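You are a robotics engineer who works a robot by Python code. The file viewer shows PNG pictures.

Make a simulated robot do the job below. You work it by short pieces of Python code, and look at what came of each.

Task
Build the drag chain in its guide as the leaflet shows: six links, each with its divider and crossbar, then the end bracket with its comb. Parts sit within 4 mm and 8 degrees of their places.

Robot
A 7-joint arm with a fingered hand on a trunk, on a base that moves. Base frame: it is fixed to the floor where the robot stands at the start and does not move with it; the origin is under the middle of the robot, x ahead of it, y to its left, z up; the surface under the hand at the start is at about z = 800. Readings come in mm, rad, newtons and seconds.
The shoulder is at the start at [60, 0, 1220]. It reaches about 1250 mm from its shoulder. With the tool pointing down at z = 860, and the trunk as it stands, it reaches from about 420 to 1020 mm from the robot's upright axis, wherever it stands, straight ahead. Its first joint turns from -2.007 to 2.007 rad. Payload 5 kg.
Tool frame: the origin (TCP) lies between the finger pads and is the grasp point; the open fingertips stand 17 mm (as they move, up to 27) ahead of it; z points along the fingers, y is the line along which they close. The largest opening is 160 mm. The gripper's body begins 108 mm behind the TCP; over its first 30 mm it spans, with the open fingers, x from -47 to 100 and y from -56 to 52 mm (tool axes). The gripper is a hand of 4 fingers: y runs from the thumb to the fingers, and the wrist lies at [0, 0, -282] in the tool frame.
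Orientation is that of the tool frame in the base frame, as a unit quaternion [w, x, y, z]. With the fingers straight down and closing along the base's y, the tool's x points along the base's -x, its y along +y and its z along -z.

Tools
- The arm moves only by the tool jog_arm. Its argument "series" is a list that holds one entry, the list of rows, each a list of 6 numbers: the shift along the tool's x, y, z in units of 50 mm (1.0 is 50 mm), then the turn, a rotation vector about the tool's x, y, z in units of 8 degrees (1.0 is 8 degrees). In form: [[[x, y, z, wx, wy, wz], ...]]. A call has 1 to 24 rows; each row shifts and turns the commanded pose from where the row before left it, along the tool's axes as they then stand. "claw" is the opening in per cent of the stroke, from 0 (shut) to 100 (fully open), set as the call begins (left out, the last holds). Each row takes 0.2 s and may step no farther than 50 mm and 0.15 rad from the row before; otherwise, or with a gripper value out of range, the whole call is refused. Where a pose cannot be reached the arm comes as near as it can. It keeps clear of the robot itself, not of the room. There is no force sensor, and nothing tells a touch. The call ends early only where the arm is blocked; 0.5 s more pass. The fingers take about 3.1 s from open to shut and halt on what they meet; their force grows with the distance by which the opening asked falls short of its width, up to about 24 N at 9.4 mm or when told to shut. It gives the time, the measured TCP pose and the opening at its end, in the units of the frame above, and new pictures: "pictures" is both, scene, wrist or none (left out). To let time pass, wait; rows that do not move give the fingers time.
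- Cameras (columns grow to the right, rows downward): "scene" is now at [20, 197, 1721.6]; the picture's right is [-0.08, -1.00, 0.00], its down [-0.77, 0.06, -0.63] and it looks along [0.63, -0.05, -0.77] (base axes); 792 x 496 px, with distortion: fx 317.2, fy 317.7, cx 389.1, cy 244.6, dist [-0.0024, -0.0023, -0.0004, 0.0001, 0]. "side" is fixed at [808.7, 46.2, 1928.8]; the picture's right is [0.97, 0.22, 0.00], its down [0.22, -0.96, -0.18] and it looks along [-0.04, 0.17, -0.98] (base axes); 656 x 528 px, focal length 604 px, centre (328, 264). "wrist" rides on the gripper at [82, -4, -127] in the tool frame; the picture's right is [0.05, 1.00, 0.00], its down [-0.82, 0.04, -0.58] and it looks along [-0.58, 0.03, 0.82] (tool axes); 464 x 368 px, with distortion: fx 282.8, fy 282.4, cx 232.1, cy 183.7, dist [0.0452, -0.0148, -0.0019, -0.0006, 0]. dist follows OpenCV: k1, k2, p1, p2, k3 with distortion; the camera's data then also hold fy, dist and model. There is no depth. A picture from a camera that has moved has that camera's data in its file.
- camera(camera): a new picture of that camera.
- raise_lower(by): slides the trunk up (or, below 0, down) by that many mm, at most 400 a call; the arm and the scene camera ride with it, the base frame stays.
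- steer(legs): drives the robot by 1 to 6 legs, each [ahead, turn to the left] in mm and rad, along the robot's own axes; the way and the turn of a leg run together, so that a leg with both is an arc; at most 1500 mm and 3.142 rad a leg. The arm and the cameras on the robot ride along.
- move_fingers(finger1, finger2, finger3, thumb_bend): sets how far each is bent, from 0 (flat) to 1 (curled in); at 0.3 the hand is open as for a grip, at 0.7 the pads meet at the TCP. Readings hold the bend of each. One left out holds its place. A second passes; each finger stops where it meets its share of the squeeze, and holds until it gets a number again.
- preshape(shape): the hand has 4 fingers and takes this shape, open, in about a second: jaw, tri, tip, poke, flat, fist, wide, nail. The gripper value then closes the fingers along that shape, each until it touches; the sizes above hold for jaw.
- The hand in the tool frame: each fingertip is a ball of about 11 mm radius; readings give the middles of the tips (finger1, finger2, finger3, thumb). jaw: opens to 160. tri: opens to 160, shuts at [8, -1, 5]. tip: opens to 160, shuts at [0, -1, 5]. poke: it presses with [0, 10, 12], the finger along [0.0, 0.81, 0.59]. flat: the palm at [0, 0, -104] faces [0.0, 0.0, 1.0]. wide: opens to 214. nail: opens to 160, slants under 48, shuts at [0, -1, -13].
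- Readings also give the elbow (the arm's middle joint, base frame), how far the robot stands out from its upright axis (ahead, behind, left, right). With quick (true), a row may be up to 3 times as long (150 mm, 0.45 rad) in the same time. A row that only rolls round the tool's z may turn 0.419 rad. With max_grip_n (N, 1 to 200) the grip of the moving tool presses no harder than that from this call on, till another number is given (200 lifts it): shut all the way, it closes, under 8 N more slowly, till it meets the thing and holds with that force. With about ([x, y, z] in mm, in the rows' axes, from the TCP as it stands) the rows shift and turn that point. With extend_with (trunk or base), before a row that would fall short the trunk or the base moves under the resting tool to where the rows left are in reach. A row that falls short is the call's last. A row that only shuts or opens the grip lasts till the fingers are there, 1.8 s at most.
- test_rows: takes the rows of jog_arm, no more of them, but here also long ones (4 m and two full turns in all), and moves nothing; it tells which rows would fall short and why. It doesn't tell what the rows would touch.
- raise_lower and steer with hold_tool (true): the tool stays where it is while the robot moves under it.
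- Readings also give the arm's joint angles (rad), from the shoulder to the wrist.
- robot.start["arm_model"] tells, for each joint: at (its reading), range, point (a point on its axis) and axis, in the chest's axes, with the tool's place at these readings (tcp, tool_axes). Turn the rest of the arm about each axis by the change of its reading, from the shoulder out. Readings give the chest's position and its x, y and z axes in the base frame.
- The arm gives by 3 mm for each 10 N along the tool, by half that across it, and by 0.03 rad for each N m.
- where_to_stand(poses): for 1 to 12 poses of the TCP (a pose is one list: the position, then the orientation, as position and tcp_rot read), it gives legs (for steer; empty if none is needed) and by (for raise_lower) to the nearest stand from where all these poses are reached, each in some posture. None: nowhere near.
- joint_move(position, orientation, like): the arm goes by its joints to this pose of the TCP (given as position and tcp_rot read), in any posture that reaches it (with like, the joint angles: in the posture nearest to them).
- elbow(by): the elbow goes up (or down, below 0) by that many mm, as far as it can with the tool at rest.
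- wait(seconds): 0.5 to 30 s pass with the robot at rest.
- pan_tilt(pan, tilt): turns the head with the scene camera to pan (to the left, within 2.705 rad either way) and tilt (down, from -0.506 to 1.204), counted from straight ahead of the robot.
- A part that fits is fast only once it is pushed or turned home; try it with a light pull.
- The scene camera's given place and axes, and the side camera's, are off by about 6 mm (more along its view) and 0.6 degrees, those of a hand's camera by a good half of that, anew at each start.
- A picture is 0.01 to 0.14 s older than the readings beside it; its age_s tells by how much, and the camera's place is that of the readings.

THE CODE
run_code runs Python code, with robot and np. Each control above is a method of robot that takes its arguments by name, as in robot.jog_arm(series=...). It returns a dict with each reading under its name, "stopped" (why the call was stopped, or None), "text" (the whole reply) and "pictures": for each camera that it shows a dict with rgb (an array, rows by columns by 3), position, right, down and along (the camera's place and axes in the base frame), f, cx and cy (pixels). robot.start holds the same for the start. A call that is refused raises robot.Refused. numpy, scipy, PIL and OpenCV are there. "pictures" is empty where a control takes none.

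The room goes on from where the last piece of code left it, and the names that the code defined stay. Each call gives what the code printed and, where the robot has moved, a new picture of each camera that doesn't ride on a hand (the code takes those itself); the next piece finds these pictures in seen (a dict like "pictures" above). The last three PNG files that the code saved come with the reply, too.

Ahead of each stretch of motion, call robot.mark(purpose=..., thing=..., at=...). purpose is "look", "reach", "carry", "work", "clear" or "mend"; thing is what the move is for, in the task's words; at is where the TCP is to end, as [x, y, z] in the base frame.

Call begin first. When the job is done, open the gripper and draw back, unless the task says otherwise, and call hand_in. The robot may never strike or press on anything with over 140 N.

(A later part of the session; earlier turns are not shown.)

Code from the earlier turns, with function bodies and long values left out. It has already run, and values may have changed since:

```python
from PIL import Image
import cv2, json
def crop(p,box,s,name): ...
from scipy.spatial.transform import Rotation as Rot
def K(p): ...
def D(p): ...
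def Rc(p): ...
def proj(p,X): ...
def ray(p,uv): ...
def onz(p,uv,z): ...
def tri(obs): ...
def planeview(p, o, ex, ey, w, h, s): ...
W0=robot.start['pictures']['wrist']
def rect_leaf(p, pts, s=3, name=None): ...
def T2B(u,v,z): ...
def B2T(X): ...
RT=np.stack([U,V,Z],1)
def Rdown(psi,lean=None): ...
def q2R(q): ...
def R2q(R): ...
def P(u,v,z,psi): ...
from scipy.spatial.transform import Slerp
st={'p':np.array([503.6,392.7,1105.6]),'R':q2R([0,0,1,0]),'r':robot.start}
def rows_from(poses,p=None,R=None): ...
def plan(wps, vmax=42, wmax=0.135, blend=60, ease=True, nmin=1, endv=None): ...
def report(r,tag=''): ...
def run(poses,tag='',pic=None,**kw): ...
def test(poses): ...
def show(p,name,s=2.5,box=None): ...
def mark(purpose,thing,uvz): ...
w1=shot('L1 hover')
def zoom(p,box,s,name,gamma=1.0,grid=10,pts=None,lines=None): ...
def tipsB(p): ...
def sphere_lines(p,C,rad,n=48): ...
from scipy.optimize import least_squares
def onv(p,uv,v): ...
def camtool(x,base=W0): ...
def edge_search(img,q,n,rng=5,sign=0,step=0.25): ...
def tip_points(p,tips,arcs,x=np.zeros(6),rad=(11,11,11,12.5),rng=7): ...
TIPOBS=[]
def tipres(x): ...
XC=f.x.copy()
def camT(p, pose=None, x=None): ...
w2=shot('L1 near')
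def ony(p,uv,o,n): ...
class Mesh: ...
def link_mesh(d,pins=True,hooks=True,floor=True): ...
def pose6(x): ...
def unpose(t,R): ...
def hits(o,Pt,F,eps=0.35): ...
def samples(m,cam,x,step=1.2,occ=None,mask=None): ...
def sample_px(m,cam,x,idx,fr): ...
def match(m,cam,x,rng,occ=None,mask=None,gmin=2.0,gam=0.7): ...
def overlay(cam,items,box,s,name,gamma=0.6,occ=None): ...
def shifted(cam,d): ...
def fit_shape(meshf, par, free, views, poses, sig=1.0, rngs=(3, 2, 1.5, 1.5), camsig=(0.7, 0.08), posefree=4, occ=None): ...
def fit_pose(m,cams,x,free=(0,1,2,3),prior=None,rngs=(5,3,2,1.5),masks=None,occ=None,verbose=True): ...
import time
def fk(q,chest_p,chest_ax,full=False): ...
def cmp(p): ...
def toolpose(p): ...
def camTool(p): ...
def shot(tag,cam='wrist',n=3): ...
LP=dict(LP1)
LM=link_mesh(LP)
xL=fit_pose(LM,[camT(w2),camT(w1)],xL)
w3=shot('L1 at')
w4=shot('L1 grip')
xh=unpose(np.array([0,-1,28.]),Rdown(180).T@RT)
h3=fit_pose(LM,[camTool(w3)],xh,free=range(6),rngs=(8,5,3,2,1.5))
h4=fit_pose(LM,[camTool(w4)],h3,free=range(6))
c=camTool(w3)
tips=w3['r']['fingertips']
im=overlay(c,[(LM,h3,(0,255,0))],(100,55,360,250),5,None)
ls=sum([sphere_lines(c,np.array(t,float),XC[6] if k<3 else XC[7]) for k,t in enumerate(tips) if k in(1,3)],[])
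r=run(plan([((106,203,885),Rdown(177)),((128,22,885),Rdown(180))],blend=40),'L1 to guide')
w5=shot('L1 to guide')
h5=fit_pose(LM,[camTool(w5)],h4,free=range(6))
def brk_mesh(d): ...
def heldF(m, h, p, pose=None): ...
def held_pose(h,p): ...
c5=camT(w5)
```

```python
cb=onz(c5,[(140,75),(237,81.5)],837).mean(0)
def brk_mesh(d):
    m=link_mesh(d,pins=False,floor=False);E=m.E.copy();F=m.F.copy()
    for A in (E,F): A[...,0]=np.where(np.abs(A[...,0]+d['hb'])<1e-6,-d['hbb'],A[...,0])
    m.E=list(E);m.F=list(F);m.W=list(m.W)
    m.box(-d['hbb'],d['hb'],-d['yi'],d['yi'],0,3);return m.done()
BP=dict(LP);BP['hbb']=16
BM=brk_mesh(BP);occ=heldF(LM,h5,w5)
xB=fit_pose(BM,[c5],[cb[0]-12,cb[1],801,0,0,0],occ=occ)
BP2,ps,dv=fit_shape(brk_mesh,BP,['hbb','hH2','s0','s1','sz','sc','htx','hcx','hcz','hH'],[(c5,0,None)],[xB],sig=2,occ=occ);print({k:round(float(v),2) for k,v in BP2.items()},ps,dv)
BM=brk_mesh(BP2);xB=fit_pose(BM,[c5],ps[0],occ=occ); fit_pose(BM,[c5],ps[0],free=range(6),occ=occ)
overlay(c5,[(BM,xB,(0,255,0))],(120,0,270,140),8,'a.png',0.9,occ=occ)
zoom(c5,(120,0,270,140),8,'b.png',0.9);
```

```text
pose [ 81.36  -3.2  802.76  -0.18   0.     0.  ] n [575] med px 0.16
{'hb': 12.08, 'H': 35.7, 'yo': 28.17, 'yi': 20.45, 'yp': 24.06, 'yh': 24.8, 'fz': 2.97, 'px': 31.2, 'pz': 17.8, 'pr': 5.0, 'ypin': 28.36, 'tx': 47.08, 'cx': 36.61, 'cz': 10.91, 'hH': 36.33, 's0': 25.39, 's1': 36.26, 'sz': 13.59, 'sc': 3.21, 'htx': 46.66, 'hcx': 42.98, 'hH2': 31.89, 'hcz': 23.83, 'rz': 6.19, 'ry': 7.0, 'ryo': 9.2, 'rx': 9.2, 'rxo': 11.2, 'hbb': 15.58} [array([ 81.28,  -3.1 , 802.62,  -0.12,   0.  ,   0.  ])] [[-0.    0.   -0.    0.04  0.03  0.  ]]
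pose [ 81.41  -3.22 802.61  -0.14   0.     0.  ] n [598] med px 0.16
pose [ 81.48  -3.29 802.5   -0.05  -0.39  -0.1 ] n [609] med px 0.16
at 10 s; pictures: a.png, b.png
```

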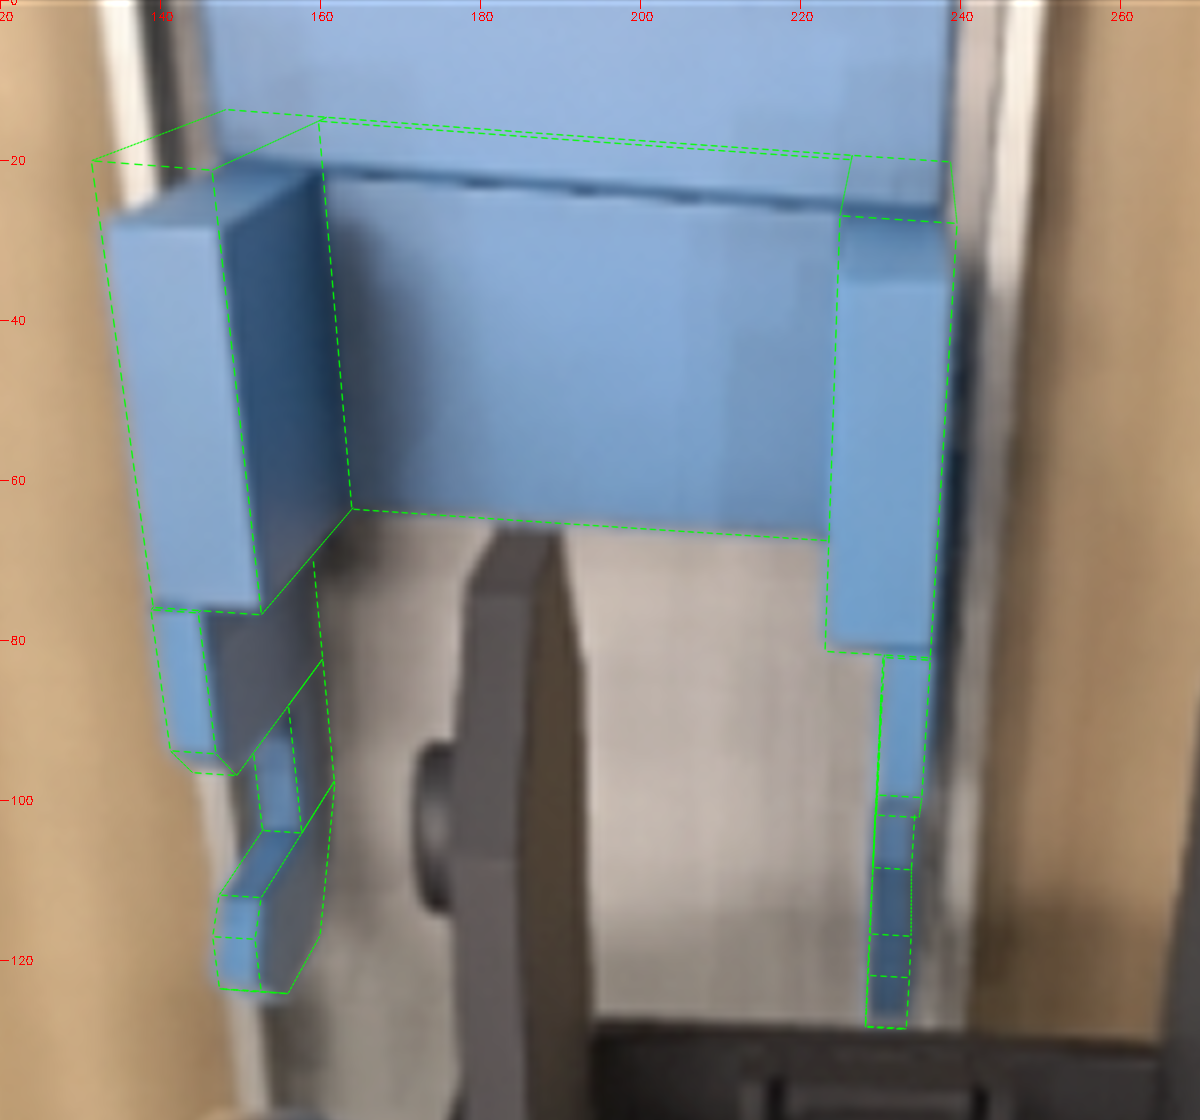

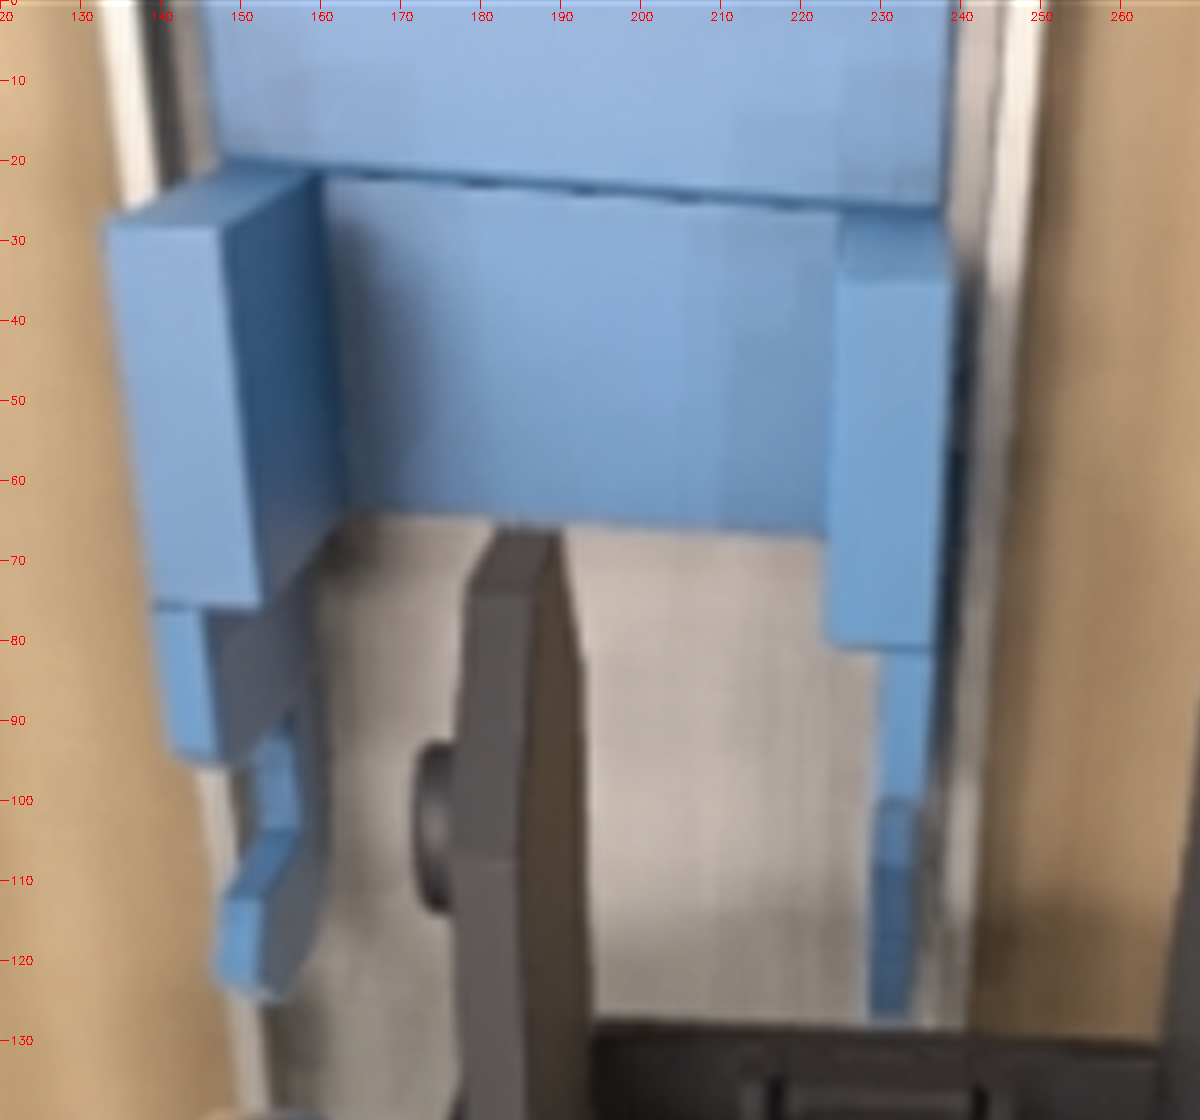

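```python
def joint_cal(objs,views,par,free,XC0,rngs=(2,1.5,1.5),psig=(0.5,0.07),sig=1.0):
    # objs: list of [meshf, pose]; views: list of (pic, obj index, occ)
    par=dict(par);p0=np.array([par[k] for k in free]);pics=[]
    for v in views:
        if not any(v[0] is q for q in pics): pics.append(v[0])
    pi=[[v[0] is q for q in pics].index(True) for v in views];tp=[toolpose(p) for p in pics]
    nf=len(free);no=len(objs);z=np.r_[XC0,p0,np.concatenate([o[1][:4] for o in objs]),np.zeros(6*len(pics))]
    def un(z):
        d=dict(par);d.update(zip(free,z[8:8+nf]));ps=[np.r_[a,0,0] for a in z[8+nf:8+nf+4*no].reshape(no,4)];dv=z[8+nf+4*no:].reshape(-1,6)
        cs=[camT(p,(t+e[:3],Rot.from_rotvec(np.radians(e[3:])).as_matrix()@R),z[:8]) for p,(t,R),e in zip(pics,tp,dv)]
        return d,ps,dv,cs
    for rng in rngs:
        d,ps,dv,cs=un(z);ms={f:f(d) for f in set(o[0] for o in objs)}
        M=[match(ms[objs[k][0]],cs[pi[i]],ps[k],rng,occ=oc) for i,(p,k,oc) in enumerate(views)]
        def res(z):
            d,ps,dv,cs=un(z);ms={f:f(d) for f in set(o[0] for o in objs)}
            r=[tipres(z[:8])*0.7,(z[8:8+nf]-p0)/sig,(dv[:,:3]/psig[0]).ravel(),(dv[:,3:]/psig[1]).ravel()]
            for i,(p,k,oc) in enumerate(views):
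                idx,fr,e,n,w=M[i]
                a=((sample_px(ms[objs[k][0]],cs[pi[i]],ps[k],idx,fr)-e)*n).sum(1)/0.5
                r.append(np.sign(a)*np.sqrt(np.log1p(a*a))*np.sqrt(w)*0.45)
            return np.concatenate(r)
        f=least_squares(res,z,max_nfev=8,x_scale='jac');z=f.x
    d,ps,dv,cs=un(z);sd=np.sqrt(np.diag(np.linalg.pinv(f.jac.T@f.jac)))
    return z[:8],d,ps,dv,sd[:8]
def brk_mesh(d):
    m=link_mesh(d,pins=False,floor=False);m.E=list(m.E);m.F=list(m.F);m.W=list(m.W)
    m.box(-d['hb'],d['hb'],-d['yi'],d['yi'],0,d['fz']);return m.done()
LP.update(sz=13,s0=25.4,s1=36.4)
# remove the stray points from the fingertip outlines
c=camtool(XC)
for p,tips,obs in TIPOBS:
    for j,(k,e) in enumerate(obs):
        dist=np.linalg.norm(np.cross(ray(c,e),np.array(tips[k])-c['position']),axis=1); obs[j]=(k,e[np.abs(dist-(XC[6] if k<3 else XC[7]))<0.8])
t0=time.time()
free=['hb','H','yo','yi','yp','yh','fz','ypin','tx','cx','cz','hH','s0','s1','sz','sc','htx','hcx','hH2','hcz']
X2,LP2,ps,dv,sd=joint_cal([[link_mesh,xL],[brk_mesh,xB]],[(W0,0,None),(w1,0,None),(w2,0,None),(w3,0,None),(w5,1,occ)],LP,free,XC)
print(X2,sd);print({k:round(float(v),2) for k,v in LP2.items()});print(ps);print(dv,time.time()-t0)
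```

```text
[-2.75  1.58  3.8  -0.07  0.08 -0.27  9.92 12.59] [0.39 0.62 0.53 0.08 0.12 0.15 0.34 0.46]
{'hb': 12.1, 'H': 36.22, 'yo': 27.93, 'yi': 20.26, 'yp': 23.81, 'yh': 24.55, 'fz': 2.51, 'px': 31.2, 'pz': 17.8, 'pr': 5.0, 'ypin': 27.93, 'tx': 46.74, 'cx': 36.41, 'cz': 11.23, 'hH': 36.61, 's0': 25.44, 's1': 36.44, 'sz': 13.06, 'sc': 3.42, 'htx': 46.52, 'hcx': 42.28, 'hH2': 31.96, 'hcz': 22.95, 'rz': 6.19, 'ry': 7.0, 'ryo': 9.2, 'rx': 9.2, 'rxo': 11.2}
[array([104.92, 201.92, 799.68,  -3.1 ,   0.  ,   0.  ]), array([ 81.34,  -2.74, 803.56,  -0.09,   0.  ,   0.  ])]
[[-0.   -0.09  0.01 -0.02  0.01 -0.  ]
 [-0.04 -0.37  0.02 -0.   -0.01  0.01]
 [-0.4  -0.16 -0.16  0.01 -0.   -0.  ]
 [ 0.44  0.61  0.13  0.01 -0.03 -0.  ]
 [ 0.   -0.    0.    0.   -0.    0.  ]] 8.195736169815063
at 10 s; pictures: none, as the robot has not moved
```

```python
XC=X2.copy();LP=LP2;LP['fz']=2.8;LM=link_mesh(LP);BM=brk_mesh(LP);xB=ps[1]
h=fit_pose(LM,[camTool(w5)],h5,free=range(6))
def tcp_for(x,h):
    # table-frame TCP position and base-frame rotation that put the held part at pose x
    t,R=pose6(x);th,Rh=pose6(h);Rt=R@Rh.T;return t-Rt@th,RT@Rt
def along(x,dx,dy=0,dz=0):
    t,R=pose6(x);return np.r_[t+R@[dx,dy,dz],x[3:]]
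tg=tcp_for(along(xB,62,0,41),h);print(tg[0])
r=run(plan([tg],vmax=12),'L1 over seats')
w6=shot('L1 over seats');cmp(w6)
h6=fit_pose(LM,[camTool(w6)],h,free=range(6))
occ=heldF(LM,h6,w6);c6=camT(w6)
xb=fit_pose(BM,[c6],xB,occ=occ);xl=held_pose(h6,w6);print('link - place',xl-along(xb,62))
overlay(c6,[(BM,xb,(0,255,0))],(140,0,320,180),6,'a.png',0.8,occ=occ);
```

```text
pose [ -0.04   0.52  26.61 179.85   0.32 179.15] n [870] med px 0.19
[143.44  -3.76 871.15]
[L1 over seats] t=11.2 at [144.53  -4.72 871.2 ] err [ 1.09 -0.96  0.05] ang [-0.16 -0.17  0.16] gap 50.0 stopped None
L1 over seats read [ 1.09 -0.96  0.05] [-0.16 -0.17  0.16] cam [ 0.17 -2.56 -1.92] [-0.33 -0.24 -0.02] fk [-0.78 -0.77 -0.7 ] [-0.11 -0.23  0.15]
pose [ -0.05   0.51  26.58 179.86   0.32 179.11] n [863] med px 0.19
pose [ 81.51  -2.52 803.67   0.07   0.     0.  ] n [314] med px 0.16
link - place [ 0.09 -1.94 40.05 -0.07 -0.22 -0.25]
at 11 s; pictures: scene, side, a.png
```

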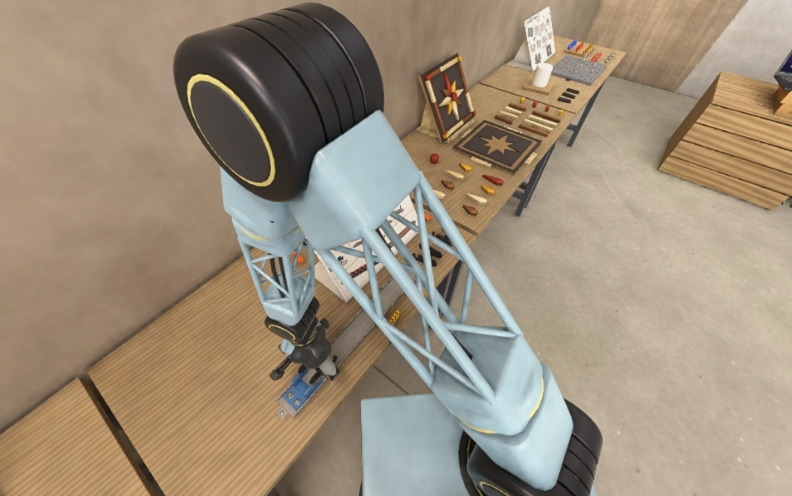

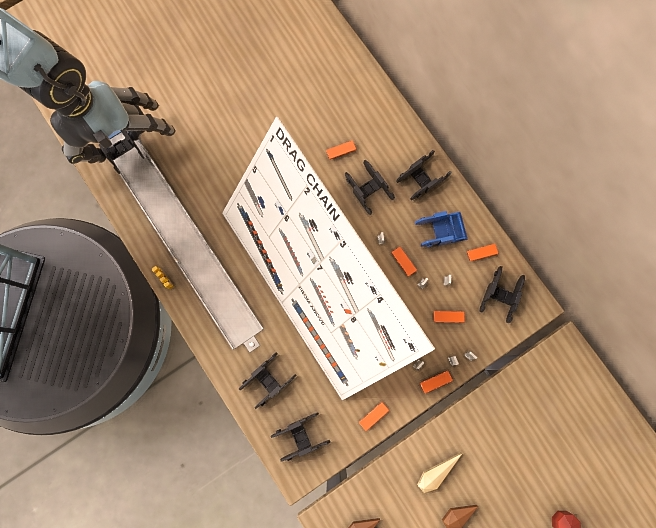

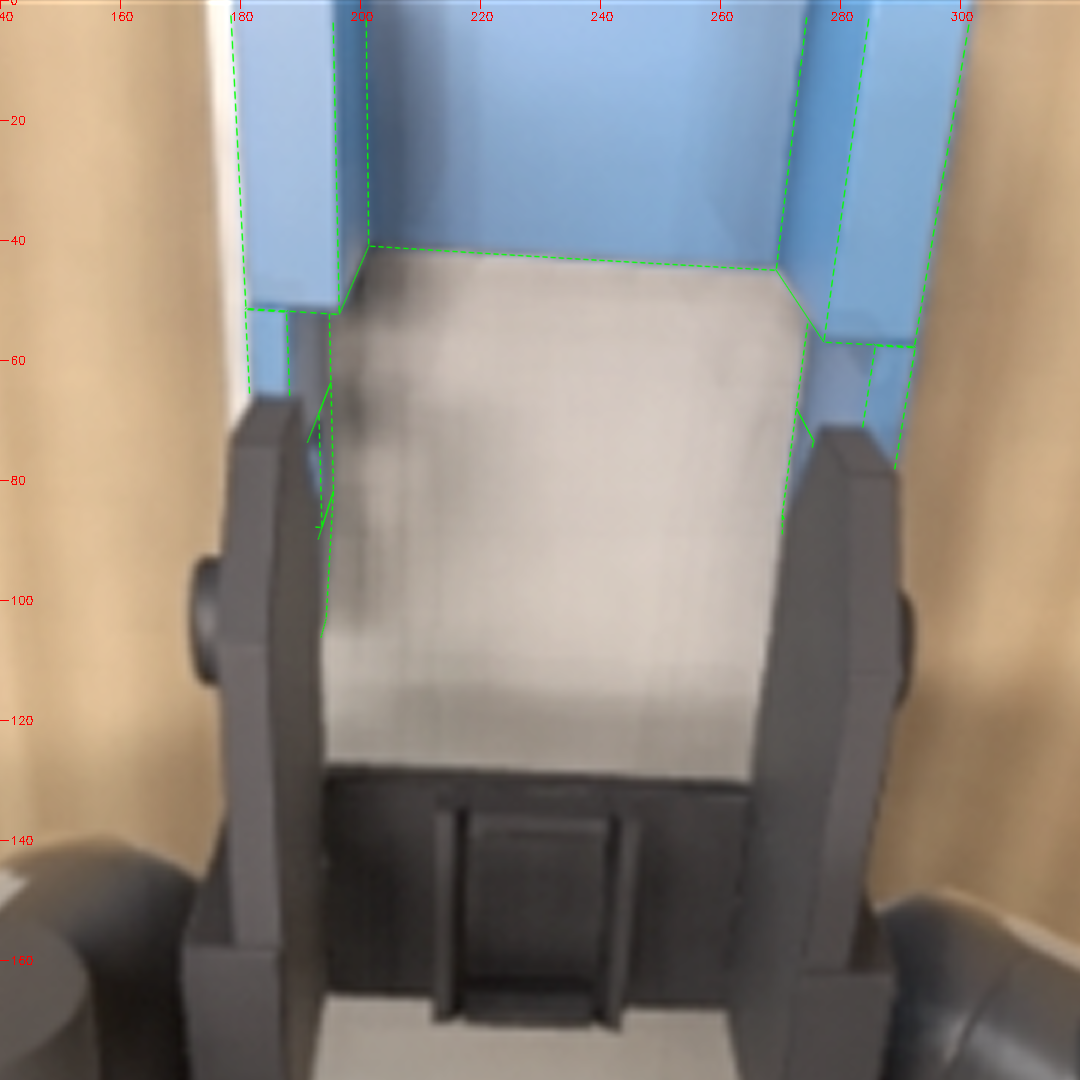

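```python
def rel(d,dr=(0,0,0),n=2,tag='',**kw):
    # relative move in table axes
    R=Rot.from_rotvec(RT@np.radians(dr)).as_matrix()@st['R'];p1=st['p']+RT@np.array(d,float)
    sl=Slerp([0,1],Rot.from_matrix(np.array([st['R'],R])));fr=np.arange(1,n+1)/n
    return run([(st['p']+(p1-st['p'])*f,sl([f]).as_matrix()[0]) for f in fr],tag,**kw)
def align(tag,m,h,mp,xp,dx=62,name='a.png',box=(140,0,320,250),s=4.5):
    w=shot(tag);cmp(w);h=fit_pose(m,[camTool(w)],h,free=range(6));occ=heldF(m,h,w);c=camT(w)
    xb=fit_pose(mp,[c],xp,occ=occ,free=(0,1,2),rngs=(4,3,2,1.5));xl=held_pose(h,w);e=xl-along(xb,dx);print('part - place',e)
    overlay(c,[(mp,xb,(0,255,0))],box,s,name,0.7,occ=occ);return w,h,e
xB[3]=0.0
r=rel((0,1.9,-2.5),n=3,tag='L1 trim')
w7,h,e=align('L1 trim',LM,h6,BM,xB)
```

```text
[L1 trim] t=12.1 at [142.8   -3.46 866.2 ] err [-0.64 -1.6  -2.45] ang [0.11 0.06 0.12] gap 50.0 stopped None
L1 trim      read [-0.64 -1.6  -2.45] [0.11 0.06 0.12] cam [-0.66 -2.31 -1.32] [ 0.07 -0.01  0.03] fk [ 0.17 -0.06 -0.15] [0.26 0.01 0.08]
pose [ -0.11   0.54  26.66 179.84   0.39 179.17] n [890] med px 0.19
pose [ 81.12  -2.79 802.37   0.     0.     0.  ] n [286] med px 0.16
part - place [-0.11  0.61 38.33 -0.   -0.06  0.16]
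at 12 s; pictures: scene, side, a.png
```

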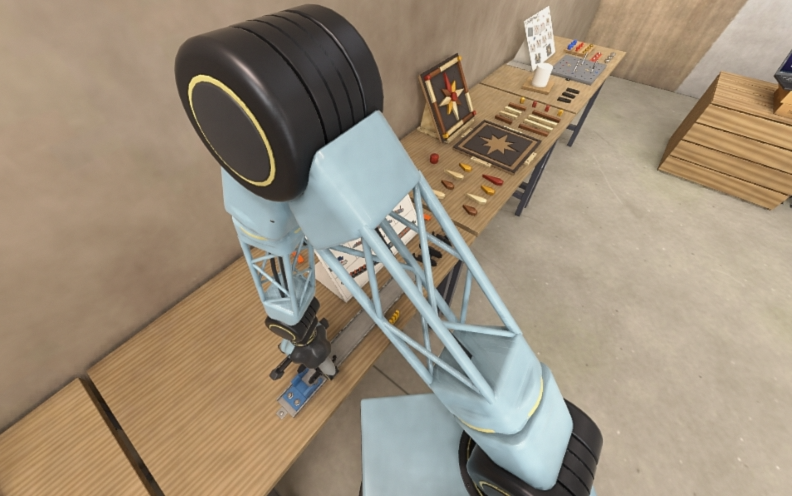

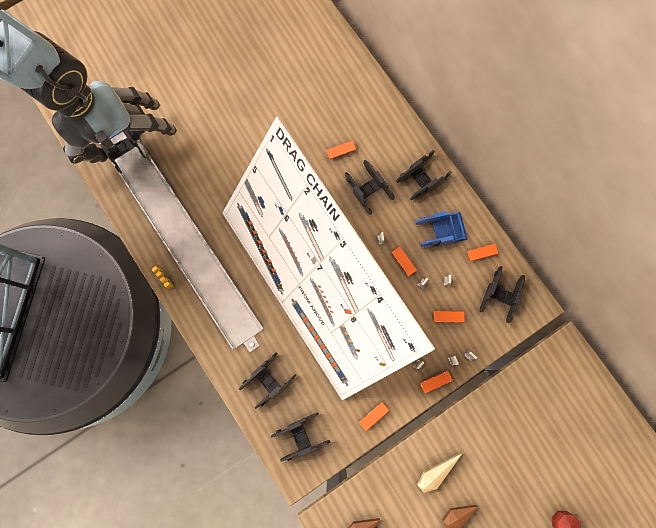

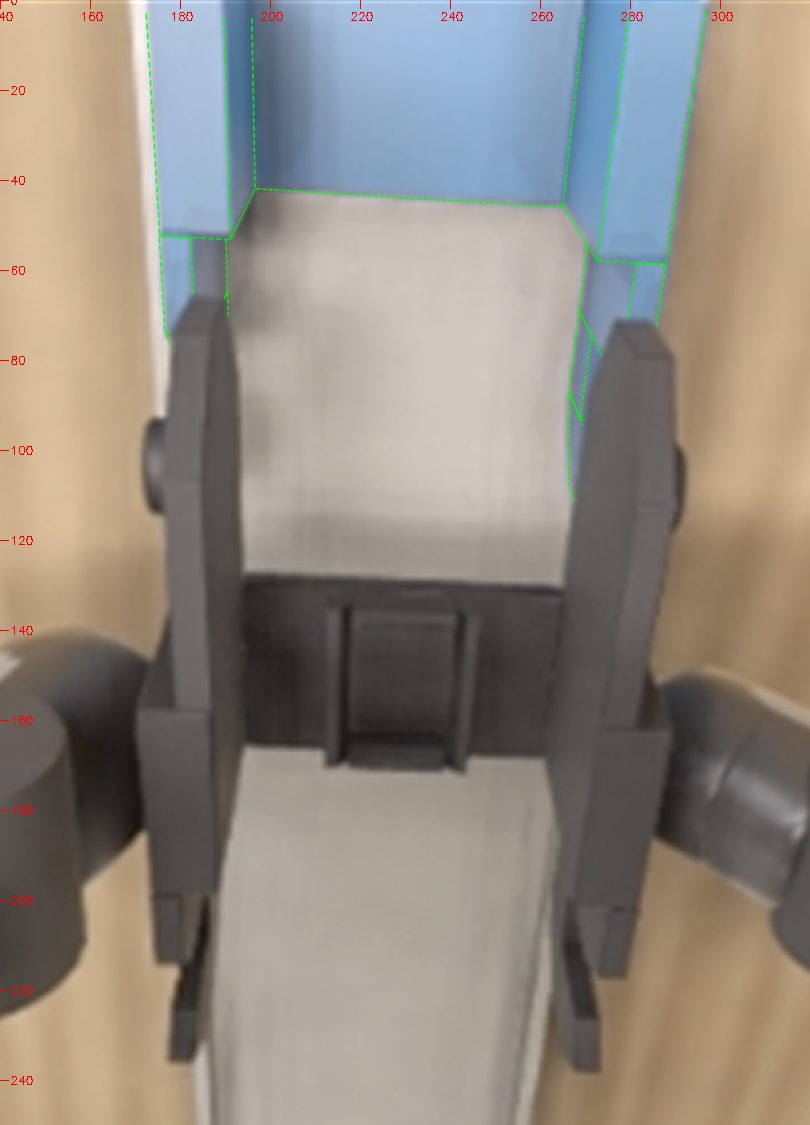

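```python
p0=st['p'].copy()
ps=[(p0+RT@np.array(d),st['R']) for d in [(0,-0.5,-2.5),(0,-0.5,-5),(0,-0.5,-8),(0,-0.5,-11),(0,-0.5,-13)]]
r=run(ps,'L1 enter')
w8,h,e=align('L1 enter',LM,h,BM,xB)
```

```text
[L1 enter] t=13.4 at [144.63  -3.52 853.6 ] err [ 1.2  -1.16 -2.05] ang [0.11 0.06 0.12] gap 49.8 stopped None
L1 enter     read [ 1.2  -1.16 -2.05] [0.11 0.06 0.12] cam [ 1.56 -1.41 -0.9 ] [ 0.05 -0.02  0.04] fk [ 1.1  -1.23 -1.36] [ 0.14  0.01 -0.08]
pose [ -0.19   0.57  26.78 179.81   0.45 179.28] n [892] med px 0.20
pose [ 82.48  -2.64 802.76   0.     0.     0.  ] n [235] med px 0.20
part - place [ 0.28  0.03 24.69 -0.02 -0.12  0.22]
at 13 s; pictures: scene, side, a.png
```

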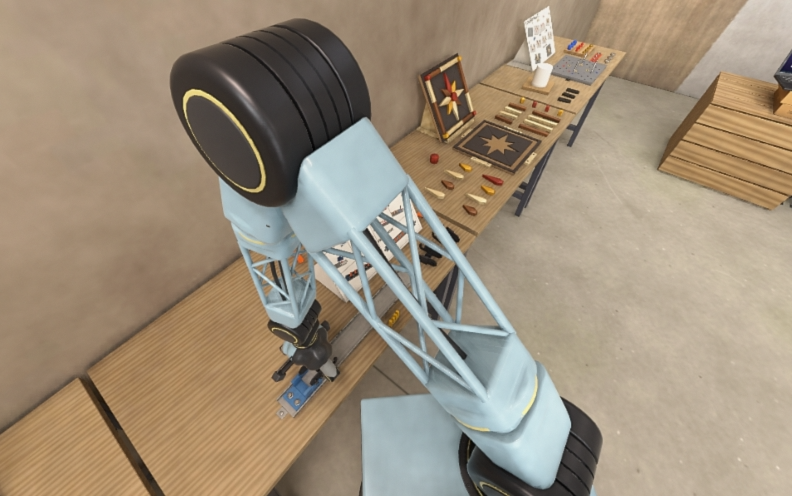

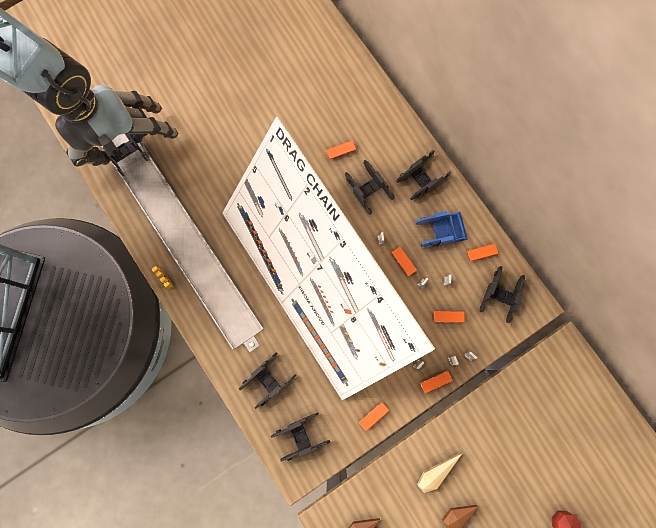

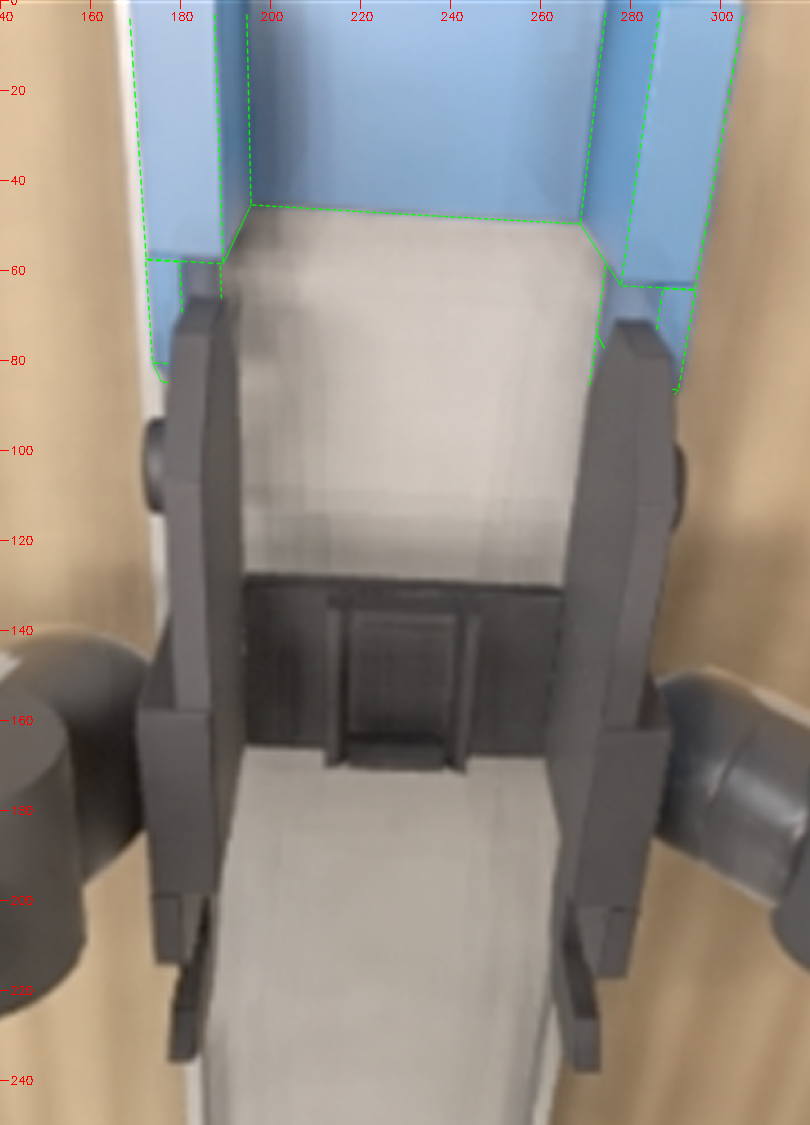

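```python
mark('work','link 1',(143.4,-3,829))
p0=st['p'].copy()
ps=[(p0+RT@np.array([-0.2,0,-d]),st['R']) for d in [4,8,12,16,20,23,25.5,27]]
r=run(ps,'L1 press')
w9,h9,e=align('L1 press',LM,h,BM,xB);print(r['fingertips'])
```

```text
[L1 press] t=15.3 at [144.93  -3.1  829.6 ] err [ 1.69 -0.75  0.95] ang [0.01 0.02 0.12] gap 50.1 stopped None
L1 press     read [ 1.69 -0.75  0.95] [0.01 0.02 0.12] cam [ 0.78 -1.99  0.48] [-0.   -0.02 -0.01] fk [ 0.7  -0.7   1.35] [0.11 0.01 0.1 ]
pose [ -0.27   0.6   26.58 179.85   0.6  179.15] n [868] med px 0.21
pose [ 81.67  -2.85 803.49   0.     0.     0.  ] n [280] med px 0.25
part - place [ 0.75  0.36 -0.48 -0.02 -0.28  0.04]
[[29.5, 93.9, 5.0], [0.2, 35.3, 5.9], [-30.5, 94.4, 4.3], [0.1, -37.9, 4.2]]
at 15 s; pictures: scene, side, a.png
```

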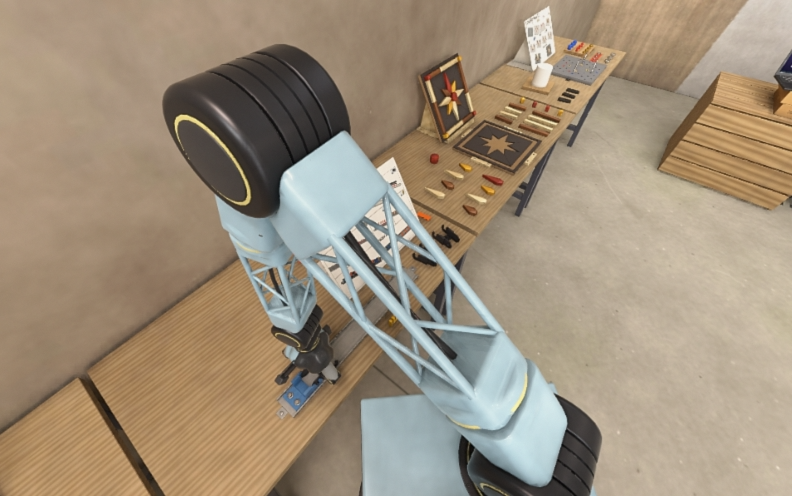

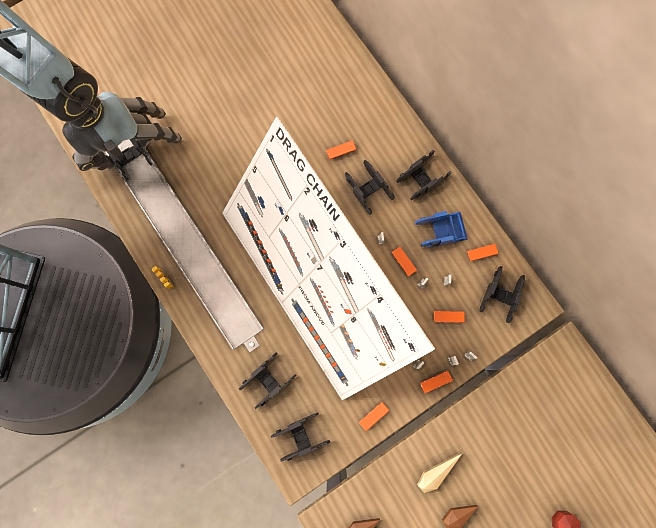

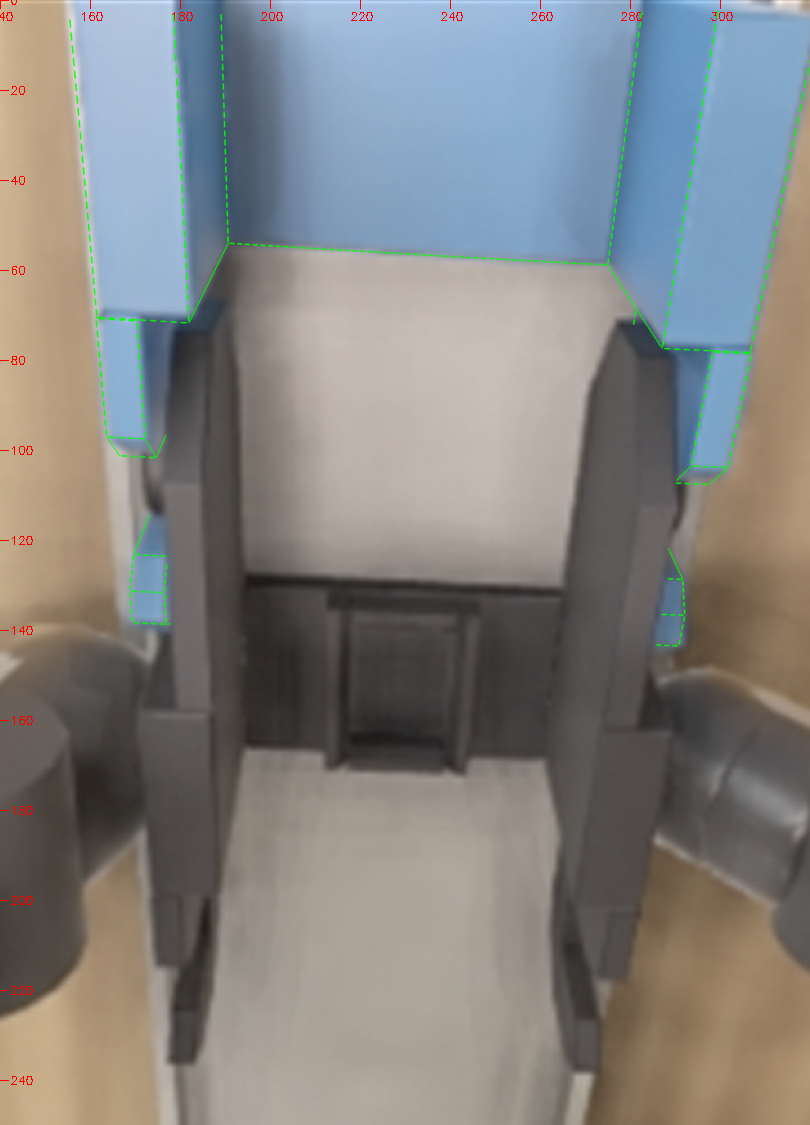

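```python
p0=st['p'].copy()
ps=[(p0+RT@np.array([-0.3,0,d]),st['R']) for d in [-1.5,-2.7,-2.7,0,2.3,4.5]]
r=run(ps,'L1 pull')
w10,h10,e=align('L1 pull',LM,h9,BM,xB);print(r['fingertips'])
```

```text
[L1 pull] t=16.8 at [142.32  -2.81 832.5 ] err [-0.62 -0.45 -0.65] ang [0.11 0.06 0.12] gap 50.1 stopped None
L1 pull      read [-0.62 -0.45 -0.65] [0.11 0.06 0.12] cam [ 1.6  -0.83 -1.36] [ 0.06 -0.05  0.02] fk [-0.61 -0.88  0.19] [0.12 0.   0.18]
pose [ -0.51   0.48  26.89 179.86   0.95 179.51] n [860] med px 0.21
pose [ 81.15  -2.79 802.88   0.     0.     0.  ] n [270] med px 0.25
part - place [ 0.27  0.64  2.79 -0.   -0.62  0.45]
[[29.5, 93.9, 5.0], [0.2, 35.3, 5.9], [-30.5, 94.4, 4.3], [-0.2, -38.4, 3.7]]
at 17 s; pictures: scene, side, a.png
```

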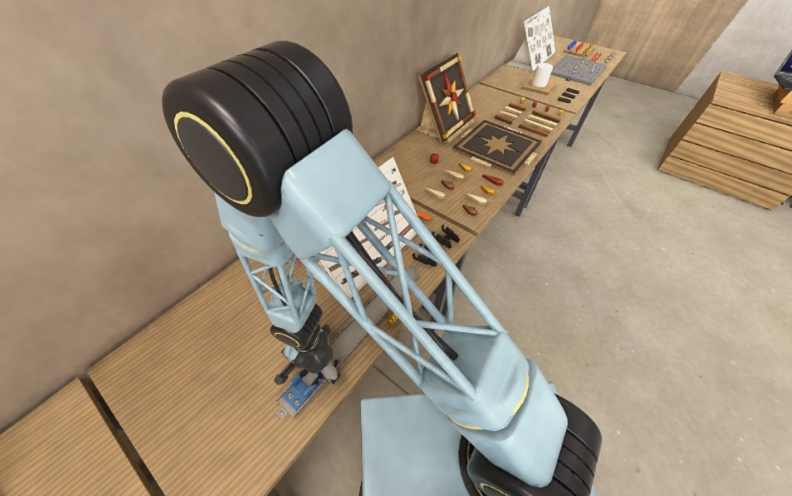

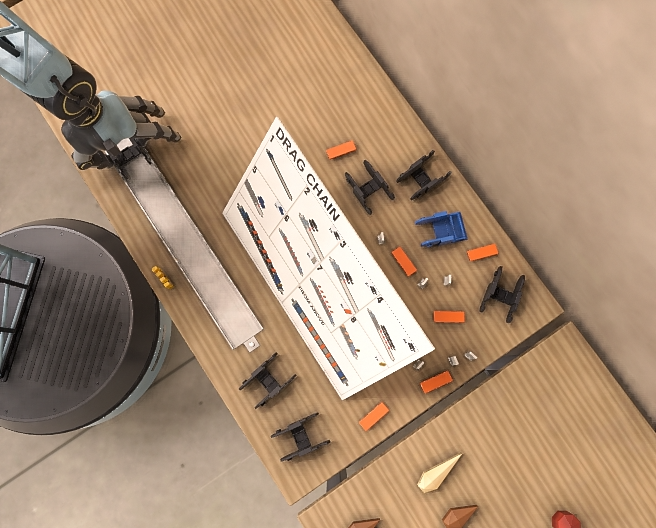

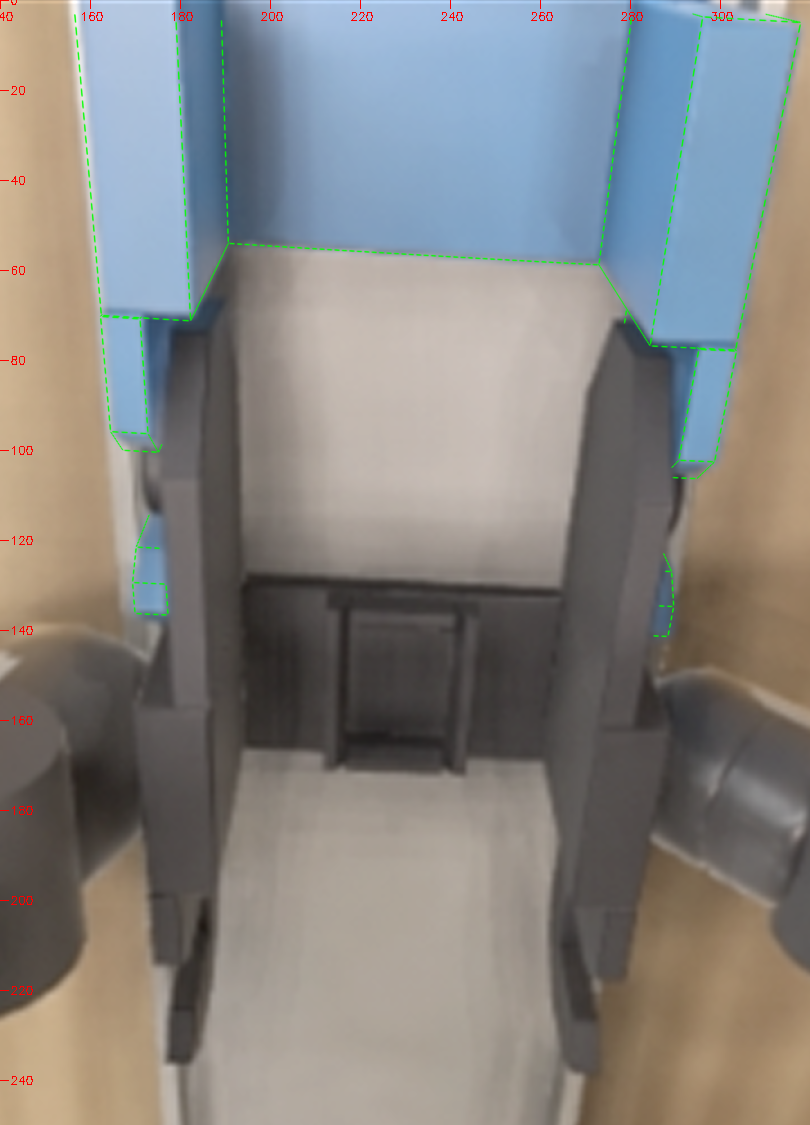

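```python
mark('work','link 1',(143.2,-3,829))
p0=st['p'].copy()   # link is 3.3 above its seat
ps=[(p0+RT@np.array([0,-0.3,d]),st['R']) for d in [6,14,17,12,6,1,-3,-6,-9,-12,-12,-12]]
r=run(ps,'L1 press2')
w11,h11,e=align('L1 press2',LM,h10,BM,xB);print(r['fingertips'])
```

```text
[L1 press2] t=19.3 at [142.68  -2.75 829.5 ] err [-0.26 -0.09  8.35] ang [0.63 0.02 0.12] gap 50.9 stopped None
L1 press2    read [-0.26 -0.09  8.35] [0.63 0.02 0.12] cam [ 1.04 -2.18  8.01] [ 0.45 -0.06  0.07] fk [ 1.16 -2.6   7.7 ] [ 0.48 -0.03  0.09]
pose [ -0.43   0.38  25.99 179.89   0.6  179.34] n [849] med px 0.20
pose [ 81.73  -3.32 803.22   0.     0.     0.  ] n [264] med px 0.21
part - place [ 0.15  0.03 -0.02 -0.04 -0.3   0.71]
[[29.5, 93.9, 5.0], [0.3, 34.8, 4.5], [-30.5, 94.4, 4.3], [-0.2, -38.4, 3.7]]
at 19 s; pictures: scene, side, a.png
```

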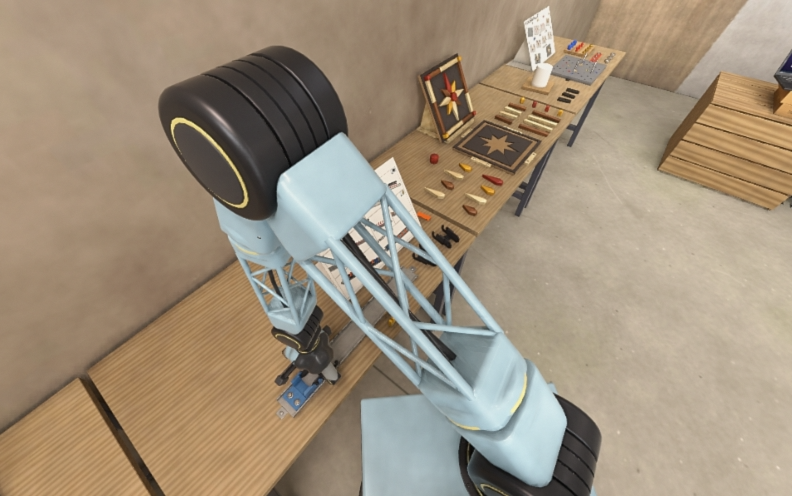

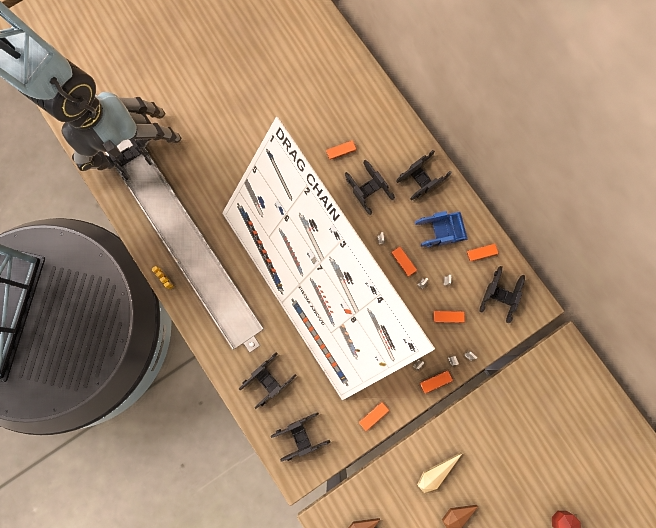

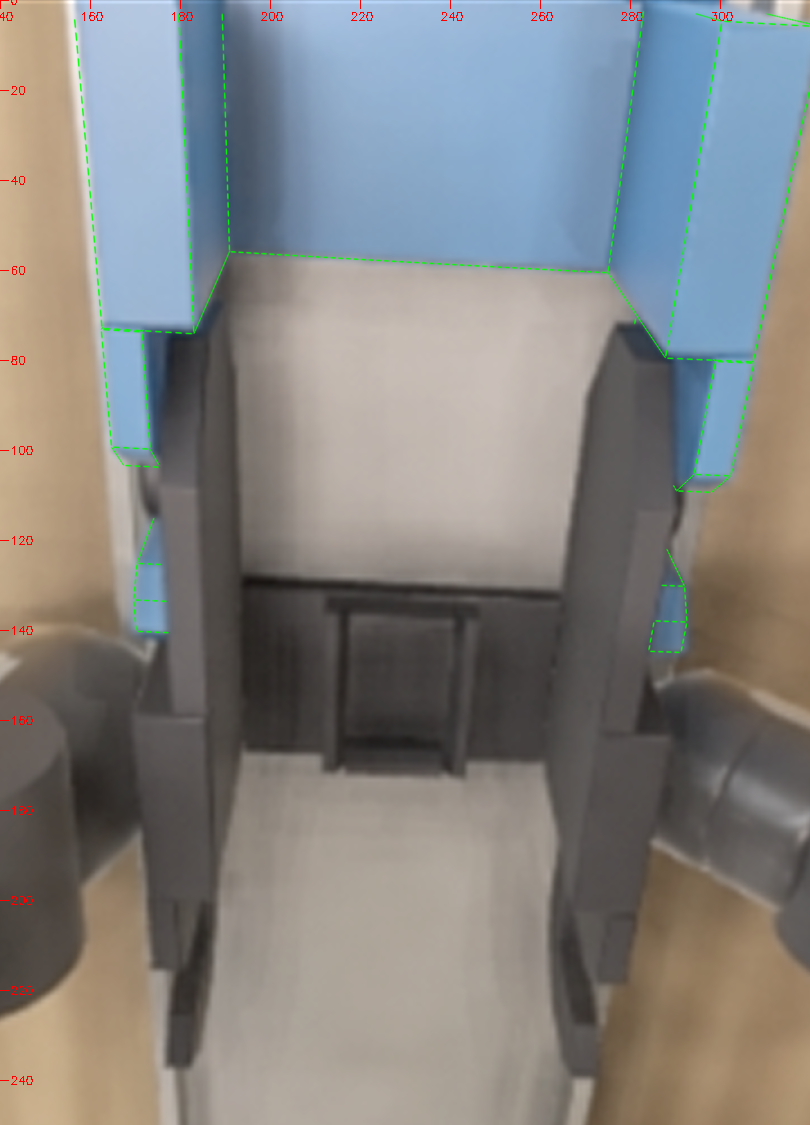

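```python
r=rel((0,0,8.2),n=2,tag='L1 unload')
p0=st['p'].copy()
ps=[(p0+RT@np.array([0,0,d]),st['R']) for d in [0,0,0,0,1.5,3,4]]
r=run(ps,'L1 pull2',max_grip_n=2)
w12,h12,e=align('L1 pull2',LM,h11,BM,xB);print(r['fingertips'])
```

```text
[L1 unload] t=20.0 at [142.96  -5.1  829.1 ] err [ 0.02 -2.44 -0.25] ang [ 0.41 -0.07  0.12] gap 50.7 stopped None
[L1 pull2] t=21.8 at [143.63  -4.05 832.2 ] err [ 0.69 -1.4  -1.15] ang [0.11 0.06 0.27] gap 52.1 stopped None
L1 pull2     read [ 0.69 -1.4  -1.15] [0.11 0.06 0.27] cam [ 1.56 -3.05 -1.52] [ 0.09 -0.   -0.01] fk [ 1.04 -0.79 -0.32] [0.16 0.   0.16]
pose [ -0.78   0.25  27.32 179.91   1.53 179.14] n [814] med px 0.19
pose [ 82.26  -3.24 803.04   0.     0.     0.  ] n [260] med px 0.23
part - place [ 0.39 -0.45  1.99 -0.02 -1.19  0.11]
[[29.3, 112.7, -6.0], [0.2, 35.2, 6.2], [-30.5, 113.6, -5.6], [-0.3, -39.3, 4.3]]
at 22 s; pictures: scene, side, a.png
```

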